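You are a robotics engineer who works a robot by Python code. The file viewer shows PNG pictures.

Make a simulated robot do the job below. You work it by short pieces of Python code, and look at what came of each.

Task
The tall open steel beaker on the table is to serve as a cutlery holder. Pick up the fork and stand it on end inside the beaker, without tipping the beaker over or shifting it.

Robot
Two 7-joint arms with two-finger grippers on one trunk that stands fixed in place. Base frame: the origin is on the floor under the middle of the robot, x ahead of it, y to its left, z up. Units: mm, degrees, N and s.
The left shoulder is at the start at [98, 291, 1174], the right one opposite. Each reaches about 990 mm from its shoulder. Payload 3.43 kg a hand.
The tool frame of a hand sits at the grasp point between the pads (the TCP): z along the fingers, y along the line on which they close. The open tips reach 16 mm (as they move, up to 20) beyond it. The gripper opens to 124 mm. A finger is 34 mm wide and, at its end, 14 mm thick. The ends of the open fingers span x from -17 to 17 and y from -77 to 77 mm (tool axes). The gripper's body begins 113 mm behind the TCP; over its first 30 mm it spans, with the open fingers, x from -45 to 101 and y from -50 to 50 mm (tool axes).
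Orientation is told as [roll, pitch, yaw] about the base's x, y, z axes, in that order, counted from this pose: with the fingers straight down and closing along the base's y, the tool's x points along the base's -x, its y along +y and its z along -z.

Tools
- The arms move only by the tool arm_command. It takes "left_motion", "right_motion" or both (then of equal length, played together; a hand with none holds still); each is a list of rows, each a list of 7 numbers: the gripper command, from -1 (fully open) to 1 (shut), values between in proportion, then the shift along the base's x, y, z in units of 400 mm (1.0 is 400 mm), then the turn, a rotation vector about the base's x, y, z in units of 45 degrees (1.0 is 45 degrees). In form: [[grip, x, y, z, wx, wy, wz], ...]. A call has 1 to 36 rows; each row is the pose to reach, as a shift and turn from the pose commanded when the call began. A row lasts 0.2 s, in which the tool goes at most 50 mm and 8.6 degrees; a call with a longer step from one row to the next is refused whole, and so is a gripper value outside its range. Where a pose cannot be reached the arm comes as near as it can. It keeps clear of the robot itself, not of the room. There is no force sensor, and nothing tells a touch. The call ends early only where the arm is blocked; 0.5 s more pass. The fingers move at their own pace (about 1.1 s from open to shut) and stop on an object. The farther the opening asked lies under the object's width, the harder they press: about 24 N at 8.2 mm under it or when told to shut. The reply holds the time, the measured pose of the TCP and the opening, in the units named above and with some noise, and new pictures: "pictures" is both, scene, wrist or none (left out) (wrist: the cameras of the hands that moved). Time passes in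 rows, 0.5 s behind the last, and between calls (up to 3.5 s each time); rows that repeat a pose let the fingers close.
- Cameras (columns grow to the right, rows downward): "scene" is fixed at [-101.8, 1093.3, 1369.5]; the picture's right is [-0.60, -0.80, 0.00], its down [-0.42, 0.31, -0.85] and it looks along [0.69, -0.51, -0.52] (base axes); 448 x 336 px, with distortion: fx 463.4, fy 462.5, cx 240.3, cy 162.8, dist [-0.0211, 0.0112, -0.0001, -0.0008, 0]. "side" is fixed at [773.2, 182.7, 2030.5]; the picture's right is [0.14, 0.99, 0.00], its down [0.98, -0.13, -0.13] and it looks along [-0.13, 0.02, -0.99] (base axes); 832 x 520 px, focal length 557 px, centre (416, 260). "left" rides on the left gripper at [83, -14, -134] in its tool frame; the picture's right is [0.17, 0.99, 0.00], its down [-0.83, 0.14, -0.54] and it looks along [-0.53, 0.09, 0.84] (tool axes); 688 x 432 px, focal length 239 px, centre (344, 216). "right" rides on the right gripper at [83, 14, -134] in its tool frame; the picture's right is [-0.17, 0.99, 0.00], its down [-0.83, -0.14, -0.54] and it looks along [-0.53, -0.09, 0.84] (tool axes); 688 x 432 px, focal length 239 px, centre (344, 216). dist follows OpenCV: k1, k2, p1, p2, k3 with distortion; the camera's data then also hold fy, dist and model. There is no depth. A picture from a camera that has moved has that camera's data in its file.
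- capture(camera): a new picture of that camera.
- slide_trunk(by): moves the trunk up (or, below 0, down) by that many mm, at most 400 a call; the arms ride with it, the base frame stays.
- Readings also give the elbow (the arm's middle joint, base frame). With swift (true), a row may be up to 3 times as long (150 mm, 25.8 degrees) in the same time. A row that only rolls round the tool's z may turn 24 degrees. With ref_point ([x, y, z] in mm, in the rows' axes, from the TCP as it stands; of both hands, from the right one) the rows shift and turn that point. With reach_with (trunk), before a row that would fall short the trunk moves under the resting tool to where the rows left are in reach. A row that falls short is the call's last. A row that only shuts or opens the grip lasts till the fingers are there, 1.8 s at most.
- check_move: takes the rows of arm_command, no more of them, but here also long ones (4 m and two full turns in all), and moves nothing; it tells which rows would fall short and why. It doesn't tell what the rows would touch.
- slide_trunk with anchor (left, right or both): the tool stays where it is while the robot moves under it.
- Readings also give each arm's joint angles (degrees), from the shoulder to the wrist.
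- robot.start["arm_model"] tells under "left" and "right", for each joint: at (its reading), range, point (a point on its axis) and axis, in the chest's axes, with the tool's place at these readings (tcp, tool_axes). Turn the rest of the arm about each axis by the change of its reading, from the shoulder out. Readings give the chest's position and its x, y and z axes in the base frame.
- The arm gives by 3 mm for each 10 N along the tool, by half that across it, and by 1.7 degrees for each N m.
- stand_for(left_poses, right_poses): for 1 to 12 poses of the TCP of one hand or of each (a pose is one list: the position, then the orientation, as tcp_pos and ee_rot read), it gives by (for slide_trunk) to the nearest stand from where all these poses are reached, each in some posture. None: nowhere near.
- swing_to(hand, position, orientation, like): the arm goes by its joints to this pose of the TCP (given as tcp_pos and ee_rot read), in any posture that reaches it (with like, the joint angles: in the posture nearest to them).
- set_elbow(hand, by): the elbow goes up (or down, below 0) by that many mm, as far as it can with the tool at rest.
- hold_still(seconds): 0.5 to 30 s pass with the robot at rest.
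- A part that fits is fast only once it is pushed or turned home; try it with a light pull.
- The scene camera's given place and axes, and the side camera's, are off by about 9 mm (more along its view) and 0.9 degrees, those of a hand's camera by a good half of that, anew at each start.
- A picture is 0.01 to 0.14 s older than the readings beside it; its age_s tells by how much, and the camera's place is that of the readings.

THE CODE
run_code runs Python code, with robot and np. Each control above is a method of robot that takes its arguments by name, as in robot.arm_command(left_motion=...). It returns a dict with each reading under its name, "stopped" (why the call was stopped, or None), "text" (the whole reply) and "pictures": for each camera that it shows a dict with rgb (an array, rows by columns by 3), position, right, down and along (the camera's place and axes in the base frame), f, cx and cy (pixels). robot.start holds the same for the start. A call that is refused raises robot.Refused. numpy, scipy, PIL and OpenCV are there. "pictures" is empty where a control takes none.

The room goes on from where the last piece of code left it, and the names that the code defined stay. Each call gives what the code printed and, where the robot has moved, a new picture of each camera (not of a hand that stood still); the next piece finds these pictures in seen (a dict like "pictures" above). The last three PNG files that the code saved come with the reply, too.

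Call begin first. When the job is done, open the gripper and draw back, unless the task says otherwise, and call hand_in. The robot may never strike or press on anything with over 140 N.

Request:
begin()

```text
The code runs in /workdir/runs/start0.
time_s: 0.0
left_tcp_pos: [481.4, 524.0, 1074.8]
left_ee_rot: [0.1, 0.0, 0.0]
left_opening: 124.3
left_joint angles: [18.0, 129.3, 21.9, 105.7, -79.2, 36.0, 122.7]
left_elbow: [197.9, 581.3, 1405.6]
right_tcp_pos: [528.0, -401.8, 1033.4]
right_ee_rot: [0.0, 0.0, 0.0]
right_opening: 124.1
right_joint angles: [6.9, 142.3, 26.9, 111.6, -59.1, 36.2, 147.3]
right_elbow: [268.0, -514.8, 1437.6]
trunk travel left (down, up): [-325.0, 266.0]
chest position: [80.9, -0.0, 1185.5]
chest axes: [[0.8241, 0.0, -0.5664], [0.0, 1.0, 0.0], [0.5664, 0.0, 0.8241]]
at 0 s; pictures: scene, right, left, side
```

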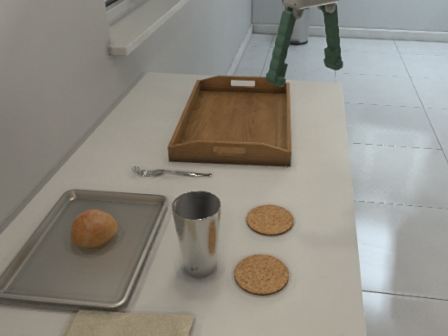

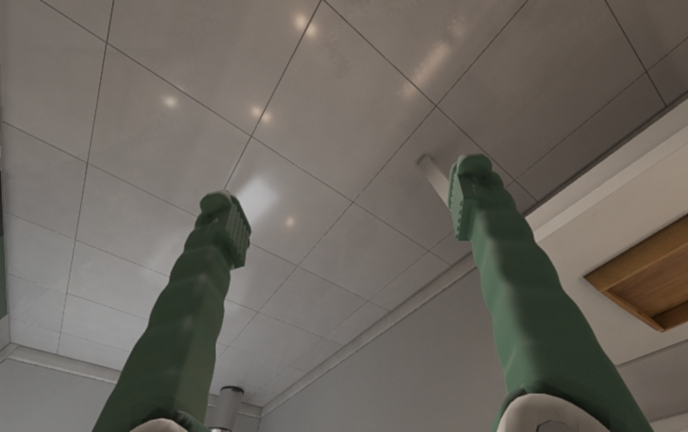

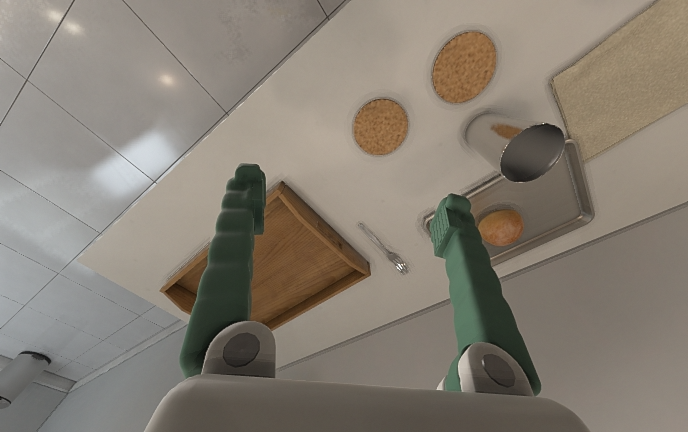

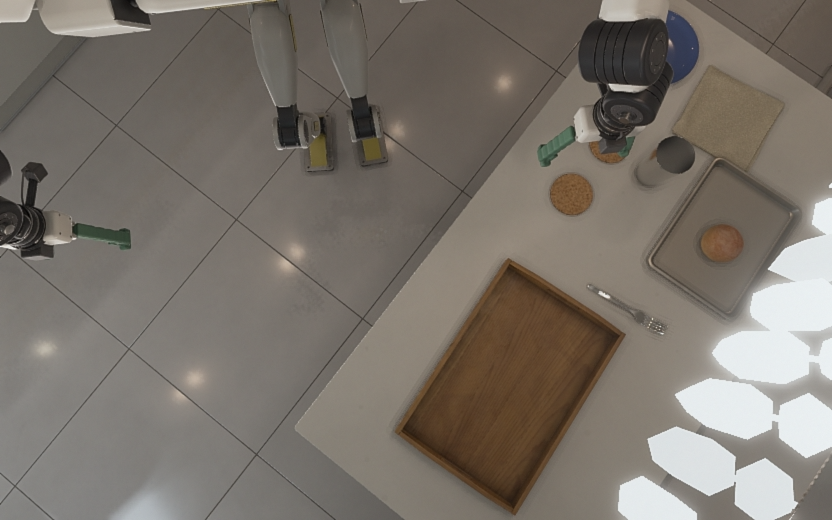

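```python
import numpy as np, cv2
from PIL import Image
s=robot.start
for k,v in s.items():
    if k!='pictures': print(k, v)
for c,p in s['pictures'].items():
    print(c,{k:(v if k!='rgb' else v.shape) for k,v in p.items()})
def crop(p,box,z,name):
    im=Image.fromarray(p['rgb']).crop(box)
    im=im.resize((im.width*z,im.height*z),Image.BICUBIC); im.save(name)
P0=s['pictures']
crop(P0['side'],(560,110,760,350),4,'a.png')
crop(P0['scene'],(110,140,310,310),5,'b.png')
crop(P0['left'],(330,80,610,290),4,'c.png')
```

```text
stopped None
text time_s: 0.0
left_tcp_pos: [481.4, 524.0, 1074.8]
left_ee_rot: [0.1, 0.0, 0.0]
left_opening: 124.3
left_joint angles: [18.0, 129.3, 21.9, 105.7, -79.2, 36.0, 122.7]
left_elbow: [197.9, 581.3, 1405.6]
right_tcp_pos: [528.0, -401.8, 1033.4]
right_ee_rot: [0.0, 0.0, 0.0]
right_opening: 124.1
right_joint angles: [6.9, 142.3, 26.9, 111.6, -59.1, 36.2, 147.3]
right_elbow: [268.0, -514.8, 1437.6]
trunk travel left (down, up): [-325.0, 266.0]
chest position: [80.9, -0.0, 1185.5]
chest axes: [[0.8241, 0.0, -0.5664], [0.0, 1.0, 0.0], [0.5664, 0.0, 0.8241]]
time_s 0.0
left_tcp_pos [481.4, 524.0, 1074.8]
left_ee_rot [0.1, 0.0, 0.0]
left_opening 124.3
left_joint angles [18.0, 129.3, 21.9, 105.7, -79.2, 36.0, 122.7]
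left_elbow [197.9, 581.3, 1405.6]
right_tcp_pos [528.0, -401.8, 1033.4]
right_ee_rot [0.0, 0.0, 0.0]
right_opening 124.1
right_joint angles [6.9, 142.3, 26.9, 111.6, -59.1, 36.2, 147.3]
right_elbow [268.0, -514.8, 1437.6]
trunk travel left (down, up) [-325.0, 266.0]
chest position [80.9, -0.0, 1185.5]
chest axes [[0.8241, 0.0, -0.5664], [0.0, 1.0, 0.0], [0.5664, 0.0, 0.8241]]
arm_model {'left': {'at': [18.0, 129.29, 21.93, 105.73, -79.21, 36.03, 122.67], 'range': [[-66.0, 170.0], [-23.0, 147.0], [-147.0, 147.0], [2.0, 144.0], [-84.0, 84.0], [-115.0, 115.0], [-172.0, 172.0]], 'point': [[20.0, 216.0, 0.0], [20.0, 291.0, 0.0], [-2.6, 380.3, 69.5], [-29.8, 581.2, 249.8], [195.4, 482.8, 377.0], [253.2, 522.6, 337.9], [284.3, 522.5, 292.6]], 'axis': [[0.0, -1.0, 0.0], [0.951, 0.0, 0.3091], [0.1957, -0.774, -0.6022], [0.5771, 0.5874, -0.5674], [-0.0266, -0.6809, -0.7319], [-0.6938, 0.5397, -0.4769], [-0.5663, 0.0002, 0.8242]], 'slides': [False, False, False, False, False, False, False], 'tcp': [391.9, 522.5, 136.0], 'tool_axes': [[-0.8242, -0.0001, -0.5663], [0.0, 1.0, -0.0002], [0.5663, -0.0002, -0.8242]]}, 'right': {'at': [6.9, 142.33, 26.92, 111.61, -59.11, 36.19, 147.28], 'range': [[-66.0, 170.0], [-23.0, 147.0], [-147.0, 147.0], [2.0, 144.0], [-84.0, 84.0], [-115.0, 115.0], [-172.0, 172.0]], 'point': [[20.0, -216.1, 0.0], [20.0, -291.0, 0.0], [9.0, -361.5, 90.7], [10.8, -514.6, 314.6], [245.4, -375.2, 360.7], [315.0, -400.8, 329.8], [346.1, -400.8, 284.5]], 'axis': [[0.0, -1.0, 0.0], [-0.9928, 0.0, -0.1202], [-0.0951, -0.6111, 0.7858], [-0.5149, 0.7058, 0.4865], [0.2253, -0.4362, 0.8712], [0.4454, 0.8414, 0.3061], [0.5664, 0.0, -0.8241]], 'slides': [False, False, False, False, False, False, False], 'tcp': [453.7, -400.8, 127.9], 'tool_axes': [[-0.8241, 0.0, -0.5664], [0.0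, 1.0, 0.0], [0.5664, 0.0, -0.8241]]}}
scene {'position': array([-101.8, 1093.3, 1369.5]), 'right': array([-0.5966, -0.8026,  0.    ]), 'down': array([-0.4171,  0.3101, -0.8543]), 'along': array([ 0.6856, -0.5097, -0.5198]), 'f': 463.4, 'cx': 240.3, 'cy': 162.8, 'fy': 462.5, 'dist': array([-0.0211,  0.0112, -0.0001, -0.0008,  0.    ]), 'model': 'radial', 'age_s': 0.117, 'rgb': (336, 448, 3)}
right {'position': array([ 443.4, -388.3, 1167.3]), 'right': array([1.679e-01, 9.858e-01, 4.000e-04]), 'down': array([ 0.8296, -0.1415,  0.54  ]), 'along': array([ 0.5325, -0.0903, -0.8417]), 'f': 239.4, 'cx': 344.0, 'cy': 216.0, 'age_s': 0.118, 'rgb': (432, 688, 3)}
left {'position': array([ 398.5,  509.4, 1208.7]), 'right': array([-0.1646,  0.9864,  0.0012]), 'down': array([0.831 , 0.138 , 0.5388]), 'along': array([ 0.5313,  0.0896, -0.8424]), 'f': 239.4, 'cx': 344.0, 'cy': 216.0, 'age_s': 0.115, 'rgb': (432, 688, 3)}
side {'position': array([ 773.2,  182.7, 2030.5]), 'right': array([0.1355, 0.9908, 0.    ]), 'down': array([ 0.9826, -0.1343, -0.1279]), 'along': array([-0.1267,  0.0173, -0.9918]), 'f': 556.8, 'cx': 416.0, 'cy': 260.0, 'age_s': 0.109, 'rgb': (520, 832, 3)}
at 0 s; pictures: a.png, b.png, c.png
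```

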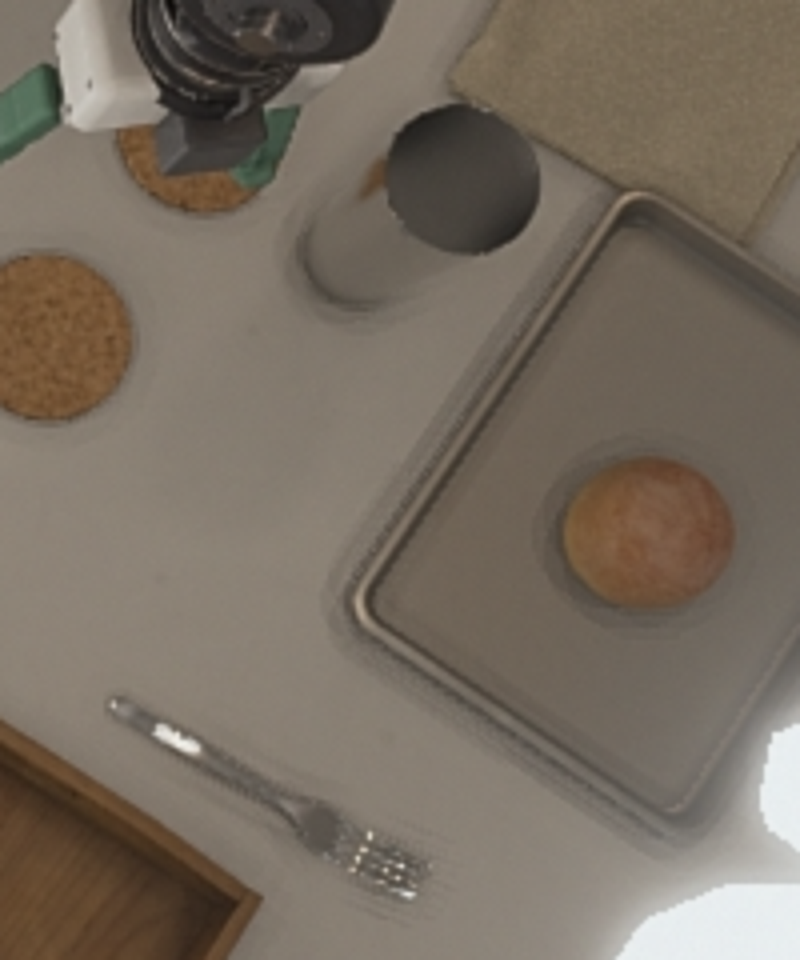

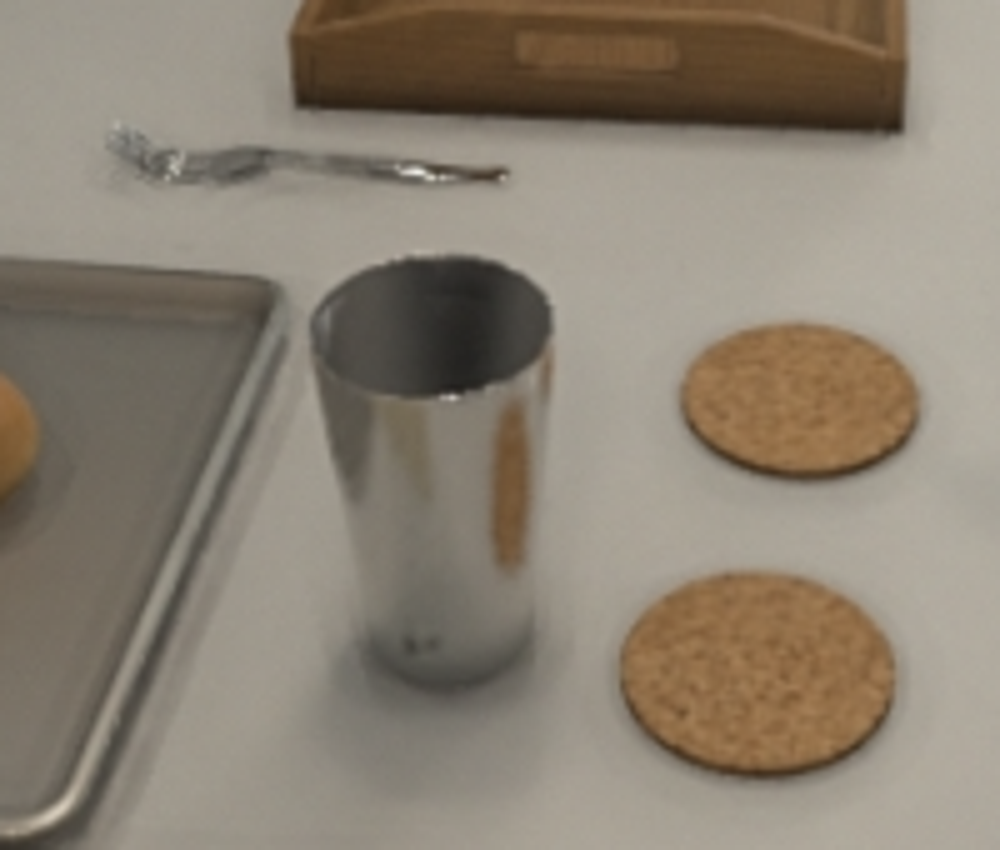

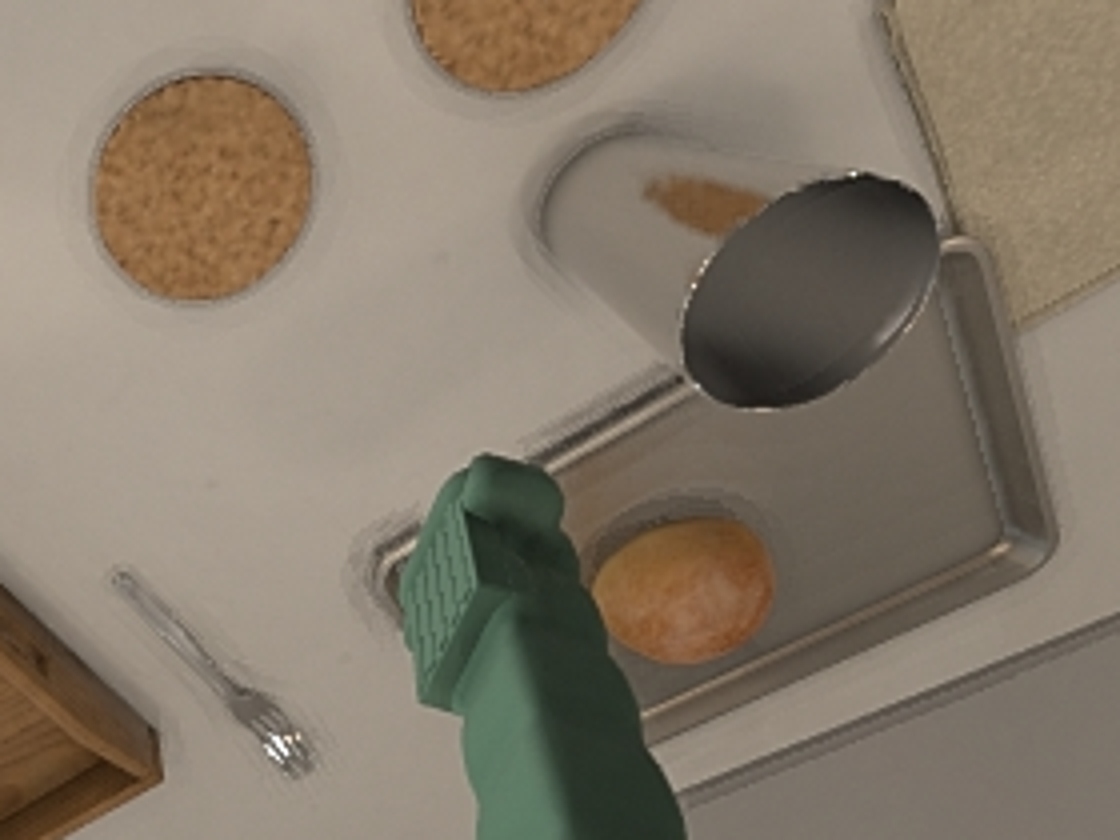

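```python
from scipy.spatial.transform import Rotation as Rot
from scipy.optimize import least_squares
def ray(p,u,v):
    x=(u-p['cx'])/p['f']; y=(v-p['cy'])/p.get('fy',p['f'])
    if 'dist' in p:
        K=np.array([[p['f'],0,p['cx']],[0,p['fy'],p['cy']],[0,0,1]])
        x,y=cv2.undistortPoints(np.array([[[u,v]]],float),K,np.array(p['dist'],float))[0,0]
    d=np.array(p['along'])+x*np.array(p['right'])+y*np.array(p['down'])
    return np.array(p['position'],float),d/np.linalg.norm(d)
def proj(p,X):
    X=np.atleast_2d(X)-p['position']
    x=X@p['right']/(X@p['along']); y=X@p['down']/(X@p['along'])
    if 'dist' in p:
        k1,k2,p1,p2,k3=p['dist']; r2=x*x+y*y; k=1+k1*r2+k2*r2**2+k3*r2**3
        x,y=x*k+2*p1*x*y+p2*(r2+2*x*x), y*k+p1*(r2+2*y*y)+2*p2*x*y
    return np.c_[p['cx']+p['f']*x,p['cy']+p.get('fy',p['f'])*y]
def tri(obs):
    A=np.zeros((3,3));b=np.zeros(3)
    rs=[ray(*o) for o in obs]
    for o,d in rs:
        M=np.eye(3)-np.outer(d,d);A+=M;b+=M@o
    X=np.linalg.solve(A,b)
    return X.round(1),[round(float(np.linalg.norm(np.cross(X-o,d))),1) for o,d in rs]
def onz(p,u,v,z):
    o,d=ray(p,u,v); return (o+d*(z-o[2])/d[2]).round(1)
sd=lambda u,v:(P0['side'],560+u/4-.5,110+v/4-.5)
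sc=lambda u,v:(P0['scene'],110+u/5-.5,140+v/5-.5)
lf=lambda u,v:(P0['left'],330+u/4-.5,80+v/4-.5)
print('handle end',tri([sd(110,702),sc(508,176),lf(117,572)]))
print('tines',tri([sd(422,882),sc(115,135),lf(303,772)]))
print('coaster',tri([sd(50,337),sc(800,397),lf(204,187)]))
print('rim',tri([sd(463,179),sc(432,326),lf(810,291)]))
print('tray corner',tri([sd(262,898),sc(292,38),lf(161,777)]))
```

```text
handle end (array([710.8, 588. , 749. ]), [9.8, 9.1, 11.6])
tines (array([835.4, 736.7, 766.1]), [10.0, 9.3, 11.7])
coaster (array([491.3, 586.7, 753.3]), [13.1, 9.7, 9.3])
rim (array([466.1, 774.5, 889.7]), [12.2, 6.4, 9.5])
tray corner (array([831.4, 638.3, 789.1]), [9.3, 9.7, 11.6])
at 0 s; pictures: none, as the robot has not moved
```

```python
R0=np.diag([-1.,1,-1])
def Rof(e): return Rot.from_euler('xyz',e,degrees=True).as_matrix()@R0
def eof(R): return Rot.from_matrix(R@R0.T).as_euler('xyz',degrees=True)
st={'p':np.array(s['left_tcp_pos']),'R':Rof(s['left_ee_rot']),'g':-1.0,'last':s}
def rows_to(p,R,g=None,step=30,astep=6,p0=None,R0_=None):
    p0=st['p'] if p0 is None else p0; Ra=st['R'] if R0_ is None else R0_
    g=st['g'] if g is None else g
    dp=np.array(p,float)-p0; rv=Rot.from_matrix(R@Ra.T).as_rotvec(degrees=True)
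    n=int(max(1,np.ceil(np.linalg.norm(dp)/step),np.ceil(np.linalg.norm(rv)/astep)))
    return [[g,*(dp*i/n/400),*(rv*i/n/45)] for i in range(1,n+1)]
def show(r):
    print('stopped',r['stopped'],'| t',r['time_s'],r['left_tcp_pos'],r['left_ee_rot'],'open',r['left_opening'],'q',r['left_joint angles'],'elbow',r['left_elbow'])
def go(p,R,g=None,step=30,astep=6,pics='both'):
    rows=rows_to(p,R,g,step,astep)
    assert len(rows)<=36,len(rows)
    r=robot.arm_command(left_motion=[[float(x) for x in w] for w in rows],pictures=pics)
    if g is not None: st['g']=g
    st['last']=r
    pm=np.array(r['left_tcp_pos']);Rm=Rof(r['left_ee_rot'])
    if r['stopped'] or np.linalg.norm(pm-p)>5:
        print('!!',r['text']); st['p']=pm; st['R']=Rm
    else: st['p']=np.array(p,float); st['R']=R
    show(r); return r
def chk(p,R):
    r=robot.check_move(left_motion=[[float(x) for x in w] for w in rows_to(p,R,step=45,astep=8)]); print(r['text'])
views={}
chk([690,570,930],Rof([0,0,50]))
r=go([690,570,1000],Rof([0,0,50]))
views['a']=(r['pictures']['left'],r)
r=go([715,595,880],Rof([0,0,50]))
views['b']=(r['pictures']['left'],r)
Image.fromarray(views['a'][0]['rgb']).resize((1376,864),Image.BICUBIC).save('a.png')
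Image.fromarray(views['b'][0]['rgb']).resize((1376,864),Image.BICUBIC).save('b.png')
```

```text
every row is in reach
!! time_s: 2.6
left_tcp_pos: [682.7, 568.6, 1001.3]
left_ee_rot: [-0.1, -0.1, 48.4]
left_opening: 124.3
left_joint angles: [-26.6, 147.4, 36.6, 44.5, -82.5, 42.5, 141.6]
left_elbow: [401.7, 482.8, 1309.6]
left hand out of reach, approached as far as the arm can: row 9 (row 9: joint 2, 5 at its end (1 is at the shoulder); short by 8.0 mm and 2.0 degrees)
right_tcp_pos: [528.2, -401.9, 1033.3]
right_ee_rot: [0.0, 0.0, 0.0]
right_opening: 124.1
right_joint angles: [7.2, 142.4, 26.9, 111.6, -59.2, 36.4, 147.2]
right_elbow: [266.9, -511.2, 1436.5]
left joints allow a turn about the tool's z of: [320.0, -30.0]
trunk travel left (down, up): [-325.0, 266.0]
chest position: [81.2, -0.5, 1183.1]
chest axes: [[0.8233, 0.0, -0.5676], [0.0, 1.0, 0.0001], [0.5676, -0.0001, 0.8233]]
stopped None | t 2.6 [682.7, 568.6, 1001.3] [-0.1, -0.1, 48.4] open 124.3 q [-26.6, 147.4, 36.6, 44.5, -82.5, 42.5, 141.6] elbow [401.7, 482.8, 1309.6]
!! time_s: 3.6
left_tcp_pos: [692.6, 577.7, 949.4]
left_ee_rot: [-0.5, -0.1, 48.8]
left_opening: 124.3
left_joint angles: [-35.7, 146.7, 43.0, 38.5, -80.5, 38.2, 140.3]
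left_elbow: [420.2, 484.3, 1271.6]
left hand out of reach, approached as far as the arm can: row 3 (row 3: joint 2 at its end (1 is at the shoulder); short by 21.0 mm and 0.0 degrees)
right_tcp_pos: [527.8, -401.9, 1033.3]
right_ee_rot: [0.0, 0.0, 0.0]
right_opening: 124.1
right_joint angles: [6.0, 142.2, 26.9, 111.7, -58.7, 35.5, 147.5]
right_elbow: [270.7, -517.9, 1441.1]
left joints allow a turn about the tool's z of: [320.0, -30.0]
trunk travel left (down, up): [-325.0, 266.0]
chest position: [80.2, -0.8, 1190.5]
chest axes: [[0.8269, 0.0002, -0.5624], [0.0, 1.0, 0.0002], [0.5624, -0.0002, 0.8269]]
stopped None | t 3.6 [692.6, 577.7, 949.4] [-0.5, -0.1, 48.8] open 124.3 q [-35.7, 146.7, 43.0, 38.5, -80.5, 38.2, 140.3] elbow [420.2, 484.3, 1271.6]
at 4 s; pictures: scene, left, side, a.png, b.png
```

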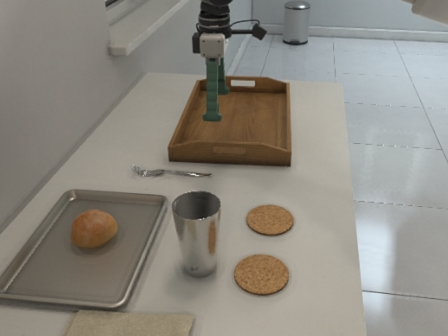

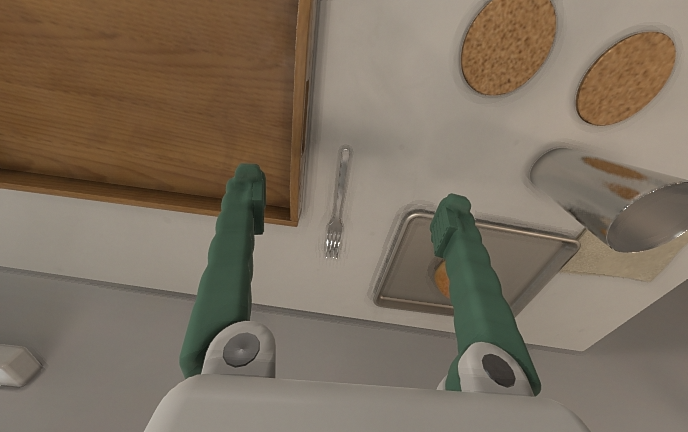

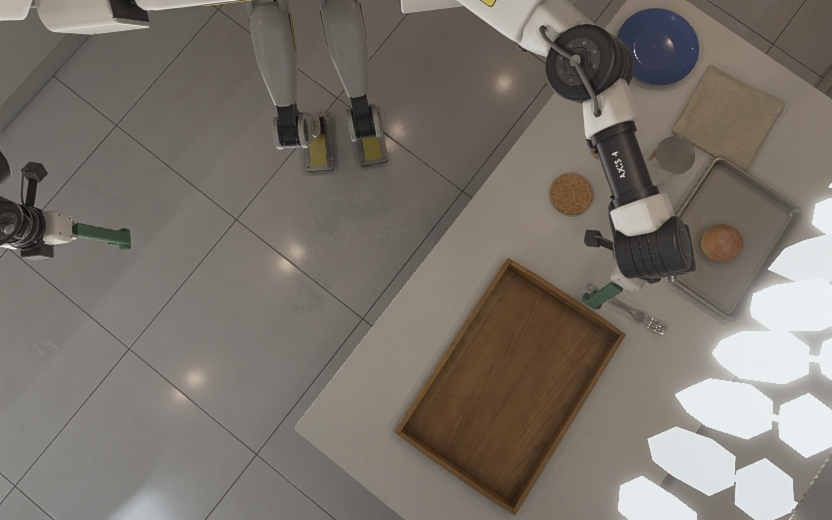

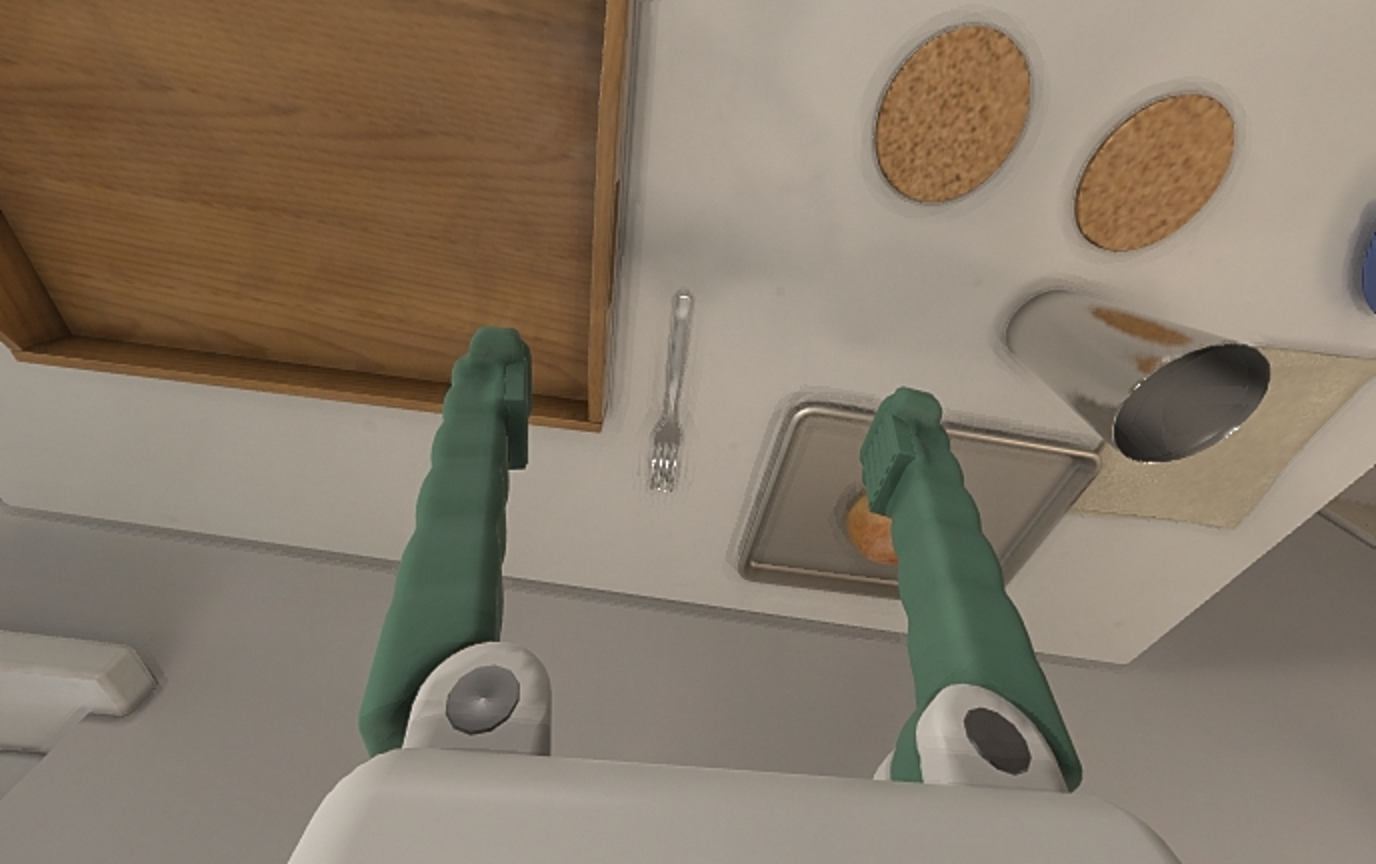

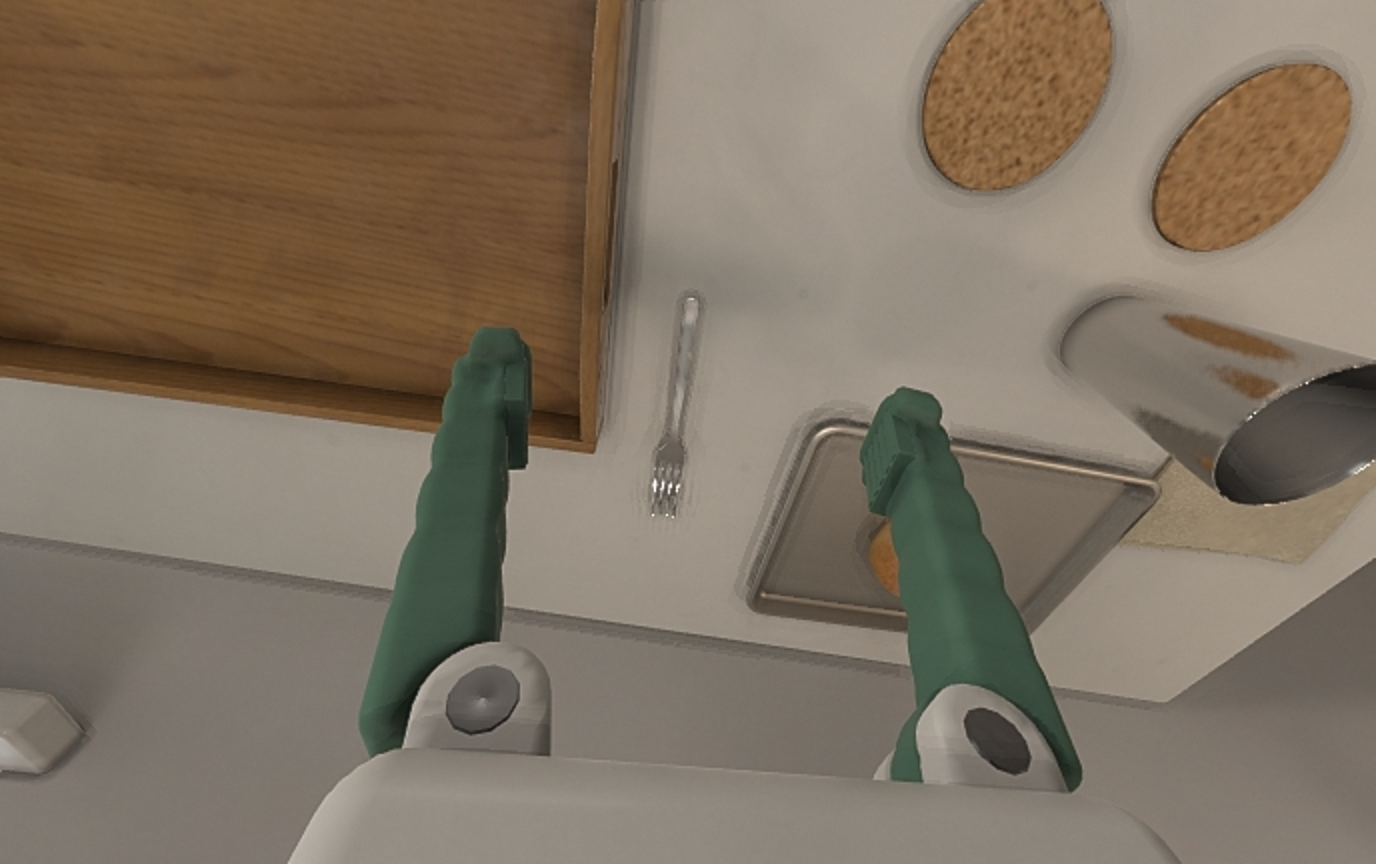

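```python
am=s['arm_model']['left']
q0=np.array(am['at']);lim=np.array(am['range']);pts=np.array(am['point']);axs=np.array(am['axis']);axs/=np.linalg.norm(axs,axis=1)[:,None]
T0=np.array(am['tool_axes']).T
def fk(q,r):
    R=np.eye(3);t=np.zeros(3);J=[]
    for i in range(7):
        J.append(R@pts[i]+t)
        Ri=Rot.from_rotvec(axs[i]*np.radians(q[i]-q0[i])).as_matrix()
        t=t+R@(pts[i]-Ri@pts[i]);R=R@Ri
    C=np.array(r['chest axes']).T;c=np.array(r['chest position'])
    return C@(R@am['tcp']+t)+c, C@R@T0, np.array(J)@C.T+c
r=st['last']
p,R,J=fk(r['left_joint angles'],r);print(p,eof(R),J.round())
rng=np.random.default_rng(0)
def ik(p,R,r,seeds=None,n=12,margin=4):
    out=[]
    if seeds is None: seeds=[rng.uniform(lim[:,0]+10,lim[:,1]-10) for _ in range(n)]
    for sd_ in seeds:
        def f(q):
            pp,RR,_=fk(q,r)
            return np.r_[pp-p,Rot.from_matrix(RR@R.T).as_rotvec(degrees=True)*4, 0.3*((q-lim.mean(1))/(lim[:,1]-lim[:,0])*2)**3]
        o=least_squares(f,np.clip(sd_,lim[:,0]+margin+.1,lim[:,1]-margin-.1),bounds=(lim[:,0]+margin,lim[:,1]-margin),max_nfev=60)
        if np.linalg.norm(o.fun[:6])<1.5 and not any(np.abs(o.x-x).max()<15 for x in out): out.append(o.x)
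    return out
def tool(az,el,camup=True):
    # fingers point toward azimuth az, el degrees below horizontal
    z=np.array([np.cos(np.radians(az))*np.cos(np.radians(el)),np.sin(np.radians(az))*np.cos(np.radians(el)),-np.sin(np.radians(el))])
    y=np.array([-np.sin(np.radians(az)),np.cos(np.radians(az)),0])*(-1 if camup else 1)
    return np.c_[np.cross(y,z),y,z]
import time
for cu in (True,False):
  for el in (45,60,75):
    t=time.time();R=tool(50,el,cu)
    print('grasp',cu,el,R[:,0].round(2),[x.round().tolist() for x in ik(np.array([725,605,765]),R,r,n=6)],round(time.time()-t,1))
```

```text
[694.24139763 577.49734962 949.56081636] [-0.44111989 -0.10973219 48.75030487] [[  97.  215. 1179.]
 [  97.  290. 1179.]
 [ 187.  354. 1212.]
 [ 418.  483. 1272.]
 [ 691.  529. 1258.]
 [ 693.  578. 1195.]
 [ 693.  578. 1140.]]
grasp True 45 [0.45 0.54 0.71] [[59.0, 30.0, -13.0, 82.0, 19.0, -75.0, -141.0], [73.0, -6.0, 32.0, 77.0, 53.0, -44.0, 138.0], [70.0, 46.0, -31.0, 80.0, -40.0, -71.0, -72.0], [62.0, 39.0, -19.0, 82.0, -18.0, -75.0, -100.0]] 1.1
grasp True 60 [0.56 0.66 0.5 ] [[81.0, 42.0, -26.0, 63.0, -69.0, -63.0, -59.0], [108.0, 50.0, -83.0, 65.0, -65.0, -33.0, -32.0], [66.0, 26.0, 4.0, 74.0, -23.0, -84.0, -120.0], [93.0, 48.0, -52.0, 63.0, -69.0, -48.0, -45.0], [75.0, 11.0, 9.0, 65.0, 63.0, -73.0, 151.0]] 1.2
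grasp True 75 [0.62 0.74 0.26] [[-49.0, 142.0, 41.0, 53.0, -50.0, 16.0, -16.0], [119.0, 5.0, 102.0, 47.0, 62.0, 3.0, 86.0], [93.0, 11.0, 21.0, 40.0, 73.0, -70.0, 133.0], [108.0, 42.0, -70.0, 39.0, -74.0, -25.0, -49.0]] 1.1
grasp False 45 [-0.45 -0.54 -0.71] [[91.0, 52.0, -65.0, 77.0, -54.0, -58.0, 140.0], [65.0, 42.0, -23.0, 81.0, -29.0, -73.0, 94.0], [59.0, 30.0, -13.0, 82.0, 19.0, -75.0, 39.0]] 1.2
grasp False 60 [-0.56 -0.66 -0.5 ] [[92.0, 48.0, -52.0, 63.0, -69.0, -49.0, 135.0], [-55.0, 133.0, 61.0, 68.0, -55.0, -18.0, 163.0], [108.0, 50.0, -85.0, 65.0, -64.0, -33.0, 149.0], [81.0, 41.0, -25.0, 63.0, -69.0, -64.0, 119.0]] 1.0
grasp False 75 [-0.62 -0.74 -0.26] [[96.0, 38.0, -31.0, 37.0, -77.0, -53.0, 115.0], [79.0, 24.0, 16.0, 55.0, -42.0, -91.0, 65.0], [83.0, 27.0, 11.0, 49.0, -59.0, -87.0, 82.0], [112.0, 42.0, -82.0, 41.0, -72.0, -16.0, 136.0]] 0.9
at 4 s; pictures: none, as the robot has not moved
```

```python
def pose(p,R): return [float(x) for x in (*p,*eof(R))]
Rg=Rof([0,0,50])
for az in (30,60,90,120):
    for cu in (True,False):
        o=robot.stand_for(left_poses=[pose([725,605,765],Rg),pose([725,605,850],Rg),pose([466,775,928],tool(az,5,cu)),pose([466,775,1110],tool(az,5,cu))])
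        print(az,cu,o['text'] if isinstance(o,dict) else o)
crop(seen['scene'],(170,10,280,130),8,'a.png')
crop(P0['scene'],(250,0,360,100),8,'b.png')
crop(seen['left'],(200,130,500,280),4,'c.png')
```

```text
30 True by: -200.0
30 False by: -200.0
60 True by: -200.0
60 False by: -200.0
90 True by: -200.0
90 False by: -200.0
120 True by: -200.0
120 False by: -200.0
at 4 s; pictures: scene, side, a.png, b.png, c.png
```

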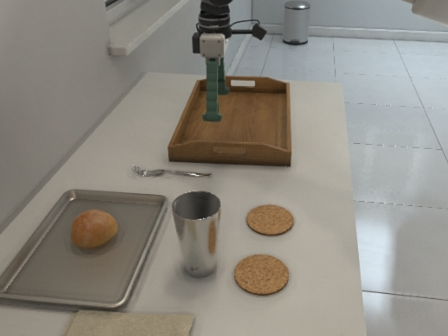

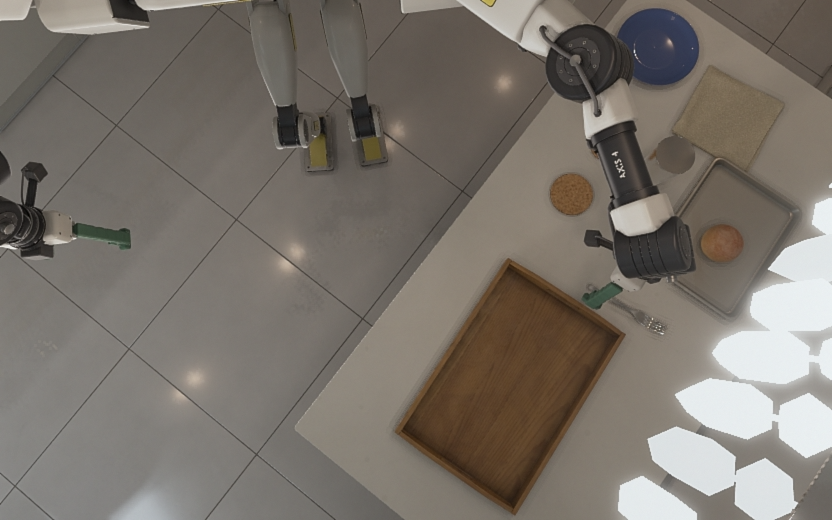

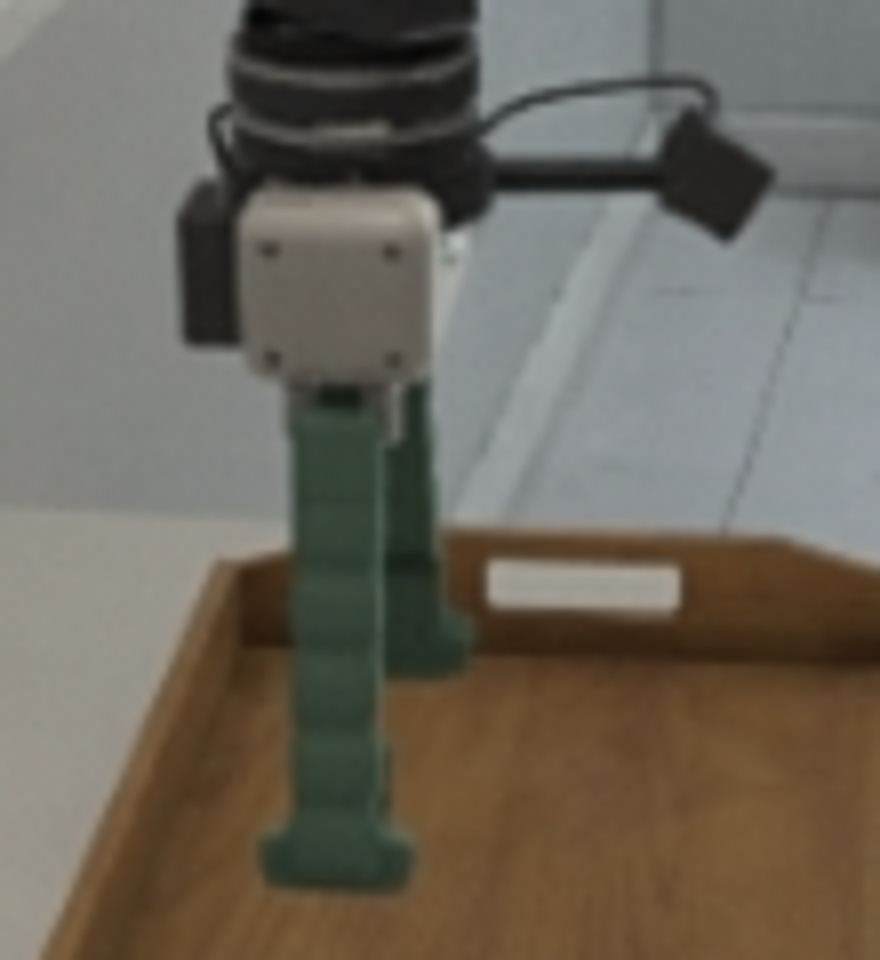

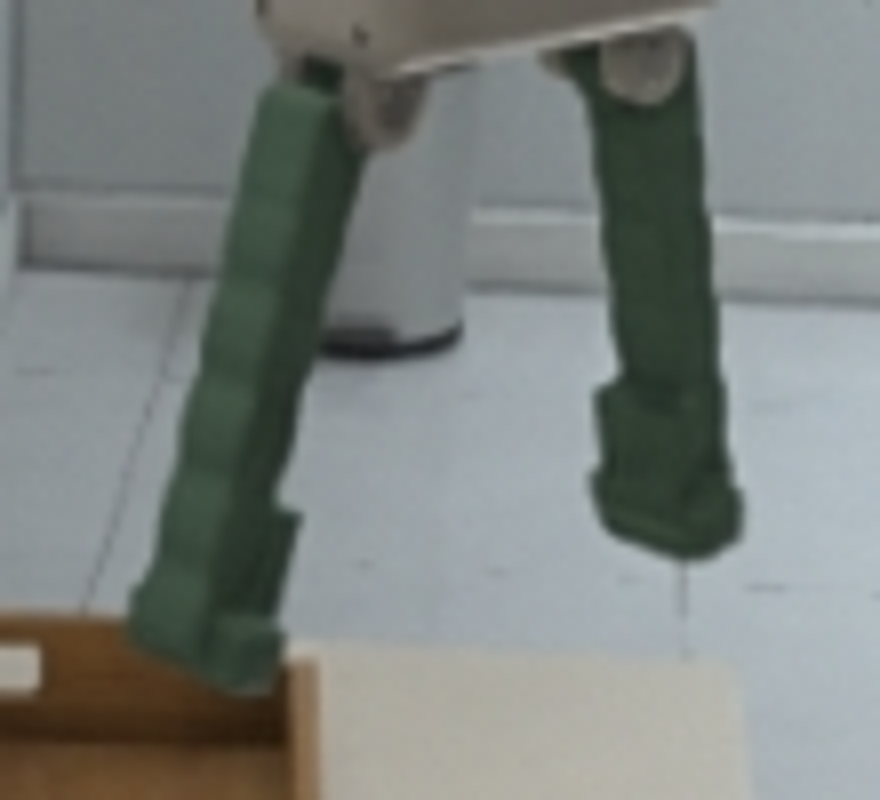

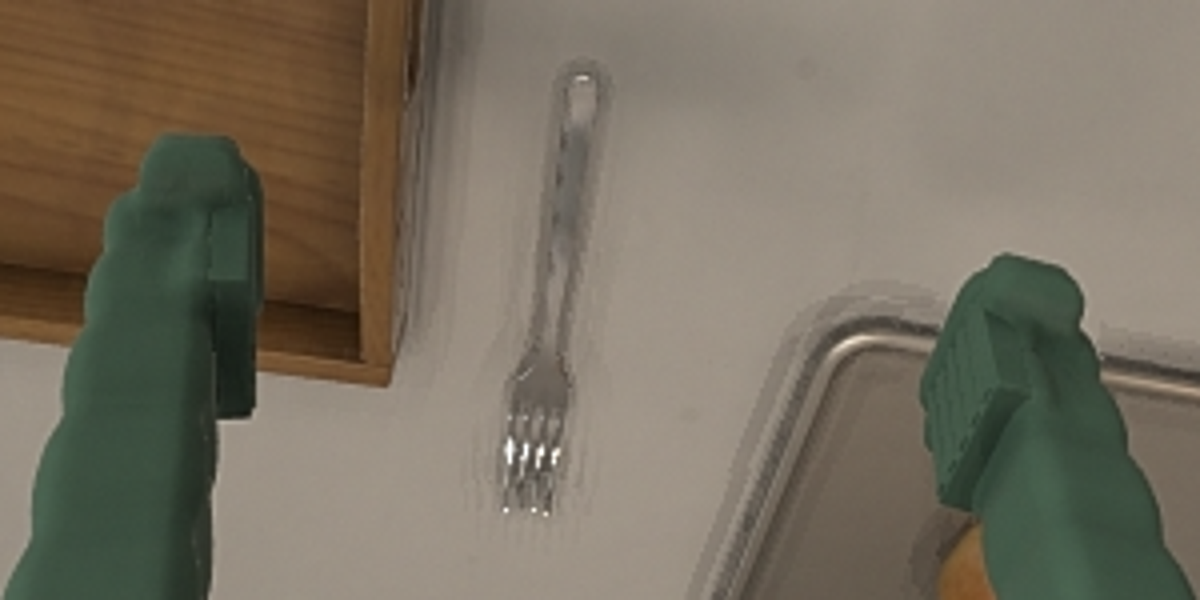

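```python
r=robot.slide_trunk(by=-200,anchor='left'); print(r['text'])
st['p']=np.array(r['left_tcp_pos']);st['R']=Rof(r['left_ee_rot']);st['last']=r
chk([725,605,765],Rg)
```

```text
time_s: 5.2
left_tcp_pos: [693.4, 576.9, 950.6]
left_ee_rot: [-0.7, -0.3, 49.3]
left_opening: 124.3
left_joint angles: [-26.7, 146.7, 39.4, 41.3, -83.8, 40.7, 139.7]
left_elbow: [417.0, 485.3, 1254.7]
left hand out of reach, approached as far as the arm can: row 1
right_tcp_pos: [528.2, -400.8, 980.1]
right_ee_rot: [0.0, -0.1, 0.0]
right_opening: 124.1
right_joint angles: [9.3, 141.0, 27.1, 113.8, -59.3, 34.6, 148.2]
right_elbow: [274.5, -523.6, 1387.6]
trunk travel left (down, up): [-277.0, 313.0]
chest position: [91.2, 0.7, 1139.3]
chest axes: [[0.8021, 0.0, -0.5972], [0.0, 1.0, 0.0], [0.5972, 0.0, 0.8021]]
left hand would fall short: row 3, 4, 5 (row 3: joint 2 at its end (1 is at the shoulder); short by 13.0 mm and 0.0 degrees; another posture of the arm reaches the last pose; with reach_with the robot looks for a place from which the rows are in reach)
at 5 s; pictures: scene, right, side
```

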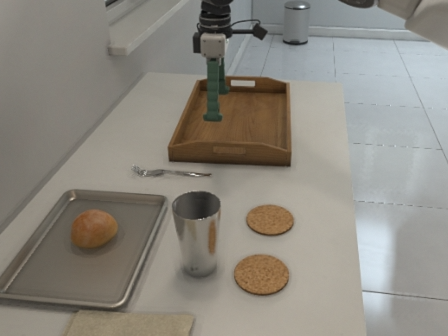

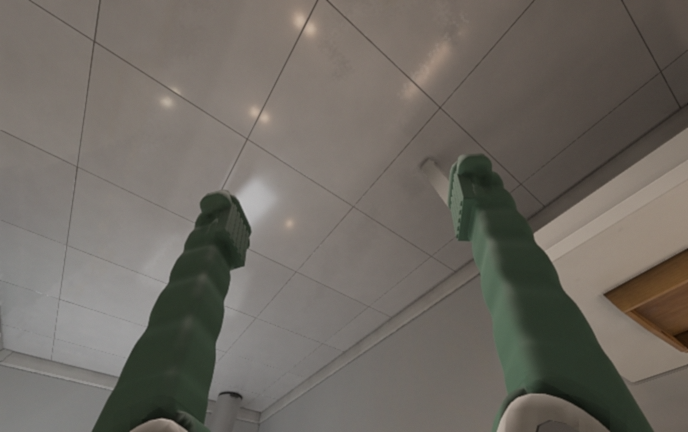

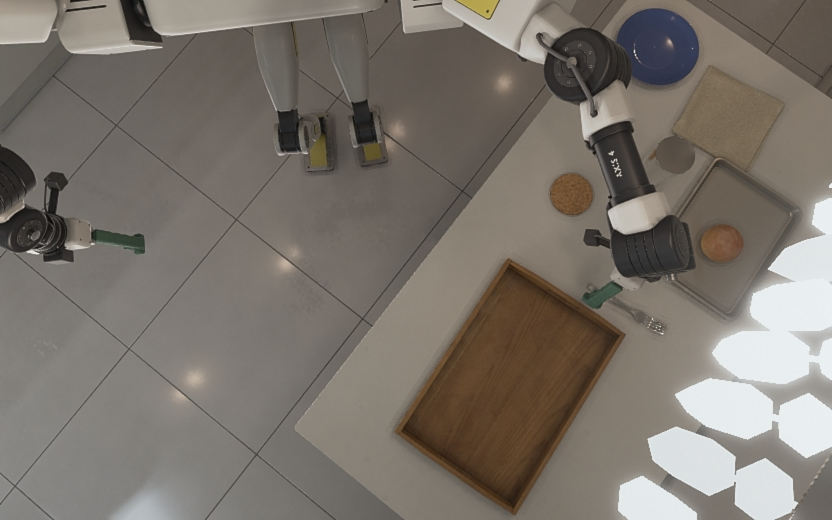

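```python
def chest(dz):
    a=np.radians(36.67-dz*2.2/46); 
    return {'chest position':[91.2-dz*0.2,0,1139.3+dz],'chest axes':[[np.cos(a),0,-np.sin(a)],[0,1,0],[np.sin(a),0,np.cos(a)]]}
def lst(p,R,c,n=10):
    return [(x.round().astype(int).tolist(),fk(x,c)[2][3].round().astype(int).tolist()) for x in ik(np.array(p,float),R,c,n=n)]
for dz in (0,-100,-150,-220):
    c=chest(dz);print('dz',dz)
    for z in (765,900):
        print(' grasp',z); [print('   ',x) for x in lst([725,605,z],Rg,c)]
```

```text
dz 0
 grasp 765
    ([92, 23, 19, 47, -14, -105, 35], [412, 448, 950])
    ([108, 32, 7, 14, -63, -86, 80], [426, 497, 1055])
    ([94, 23, 5, 43, 31, -105, -3], [421, 443, 962])
 grasp 900
    ([121, 31, 20, 11, -71, -107, 87], [431, 501, 1125])
    ([121, 22, -15, 11, 71, -108, -41], [468, 429, 1124])
dz -100
 grasp 765
    ([148, 21, 133, 37, 71, 47, -100], [469, 452, 1102])
    ([146, 31, -143, 30, -77, 45, 138], [462, 473, 1087])
 grasp 900
dz -150
 grasp 765
    ([157, 20, 133, 44, 68, 52, -105], [469, 443, 1097])
 grasp 900
dz -220
 grasp 765
    ([166, 22, 133, 38, 79, 58, -95], [464, 457, 1053])
 grasp 900
at 5 s; pictures: none, as the robot has not moved
```

```python
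for dz in (100,50,0):
    c=chest(dz);print('dz',dz)
    for z,el in ((765,90),(810,90),(850,90),(900,75)):
        print(' grasp',z,el); [print('   ',x) for x in lst([725,605,z],tool(50,el,False),c,8)]
c=chest(50)
for az in (30,60,90,120):
  for z in (930,1110):
    print('place',az,z); [print('   ',x) for x in lst([466,775,z],tool(az,0,True),c,8)]
```

```text
dz 100
 grasp 765 90
    ([97, 24, 11, 10, 0, -78, 24], [419, 454, 1113])
 grasp 810 90
    ([92, 22, 12, 29, 13, -91, 13], [411, 441, 1079])
    ([92, 25, 14, 26, -20, -90, 42], [404, 462, 1087])
 grasp 850 90
    ([93, 25, 16, 32, -25, -97, 45], [405, 462, 1089])
 grasp 900 75
    ([83, 23, -4, 58, 47, -103, -9], [385, 442, 1033])
    ([81, 23, 0, 62, 31, -103, 4], [376, 442, 1021])
dz 50
 grasp 765 90
    ([91, 21, 12, 35, 18, -95, 8], [413, 438, 1011])
 grasp 810 90
    ([106, 20, 8, 16, 54, -88, -25], [449, 427, 1094])
    ([101, 29, 14, 22, -51, -92, 69], [415, 486, 1076])
 grasp 850 90
    ([96, 23, 1, 39, 36, -106, -7], [425, 444, 1042])
 grasp 900 75
    ([136, 43, -111, 51, -77, 2, 148], [394, 533, 1227])
    ([85, 21, 17, 68, -20, -109, 41], [393, 438, 977])
    ([136, 3, 110, 58, 64, 17, -106], [475, 340, 1246])
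    ([84, 23, 9, 69, 2, -109, 25], [386, 446, 974])
    ([-34, 140, 42, 58, -63, 18, 160], [395, 520, 1270])
dz 0
 grasp 765 90
 grasp 810 90
    ([93, 23, 13, 51, 3, -110, 21], [418, 449, 962])
    ([104, 27, 26, 29, -61, -106, 75], [428, 480, 1025])
 grasp 850 90
    ([113, 23, -11, 20, 69, -107, -38], [461, 435, 1072])
 grasp 900 75
    ([-28, 139, 47, 59, -71, 16, 156], [391, 527, 1239])
    ([146, 44, -116, 54, -80, 6, 149], [393, 536, 1212])
place 30 930
    ([65, 96, -103, 107, 78, -32, -103], [87, 677, 1182])
    ([-15, 44, 34, 112, 22, -13, -127], [-84, 571, 984])
    ([116, 18, 120, 111, 41, -109, 25], [448, 439, 1112])
place 30 1110
    ([-25, 49, 67, 125, -4, -29, -108], [-93, 601, 1049])
    ([135, 11, 109, 125, -11, -104, 78], [465, 396, 1237])
    ([113, 9, 88, 124, 36, -105, 62], [466, 381, 1107])
    ([-3, 42, 66, 125, -23, -29, -114], [-53, 570, 958])
    ([-43, 53, 71, 125, 9, -29, -103], [-100, 618, 1121])
place 60 930
    ([-16, 120, -17, 117, -1, -98, -17], [258, 630, 1270])
    ([-17, 106, 4, 115, -47, -100, 6], [201, 661, 1218])
    ([-14, 111, -7, 116, -29, -98, -3], [222, 651, 1245])
    ([15, 37, 10, 114, 61, -37, -168], [26, 525, 879])
    ([42, -5, 53, 117, 8, -26, 167], [170, 281, 799])
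place 60 1110
    ([116, -12, 103, 130, -28, -54, 117], [475, 240, 1116])
    ([37, 122, -47, 130, 22, -85, -60], [110, 628, 1366])
    ([-62, 82, 98, 128, -80, -88, -11], [75, 676, 1185])
    ([64, 109, -46, 129, -40, -86, -28], [64, 662, 1281])
    ([47, 18, 35, 129, 41, -56, 152], [200, 427, 832])
place 90 930
    ([68, -14, 56, 103, 33, 3, 139], [321, 221, 871])
    ([55, -1, 33, 101, 58, -5, 150], [258, 301, 827])
place 90 1110
place 120 930
    ([118, -2, 134, 74, -49, 43, 83], [478, 304, 1111])
place 120 1110
    ([136, -7, 126, 88, -44, 38, 74], [478, 270, 1238])
    ([112, -14, 81, 91, 17, 43, 106], [472, 229, 1104])
    ([97, -5, 51, 86, 57, 33, 127], [449, 283, 1017])
at 5 s; pictures: none, as the robot has not moved
```

```python
def sync(r):
    st['p']=np.array(r['left_tcp_pos']);st['R']=Rof(r['left_ee_rot']);st['last']=r;show(r);print(r['chest position'],r['chest axes'][0])
r=robot.slide_trunk(by=65);sync(r)
chk([600,380,1080],tool(20,65,False))
c=st['last']
for p,R in (([700,350,1080],tool(20,45,False)),([600,380,1080],tool(20,65,False))):
    print(p); [print('   ',x) for x in lst(p,R,c,12)]
```

```text
stopped None | t 6.5 [690.5, 578.3, 1037.0] [-2.3, -2.3, 49.3] open 124.3 q [-27.3, 147.0, 39.2, 41.1, -83.5, 40.6, 140.0] elbow [396.8, 485.5, 1330.5]
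[78.1, 0.3, 1201.6] [0.8316, 0.0, -0.5553]
every row is in reach
[700, 350, 1080]
[600, 380, 1080]
at 7 s; pictures: scene, right, left, side
```

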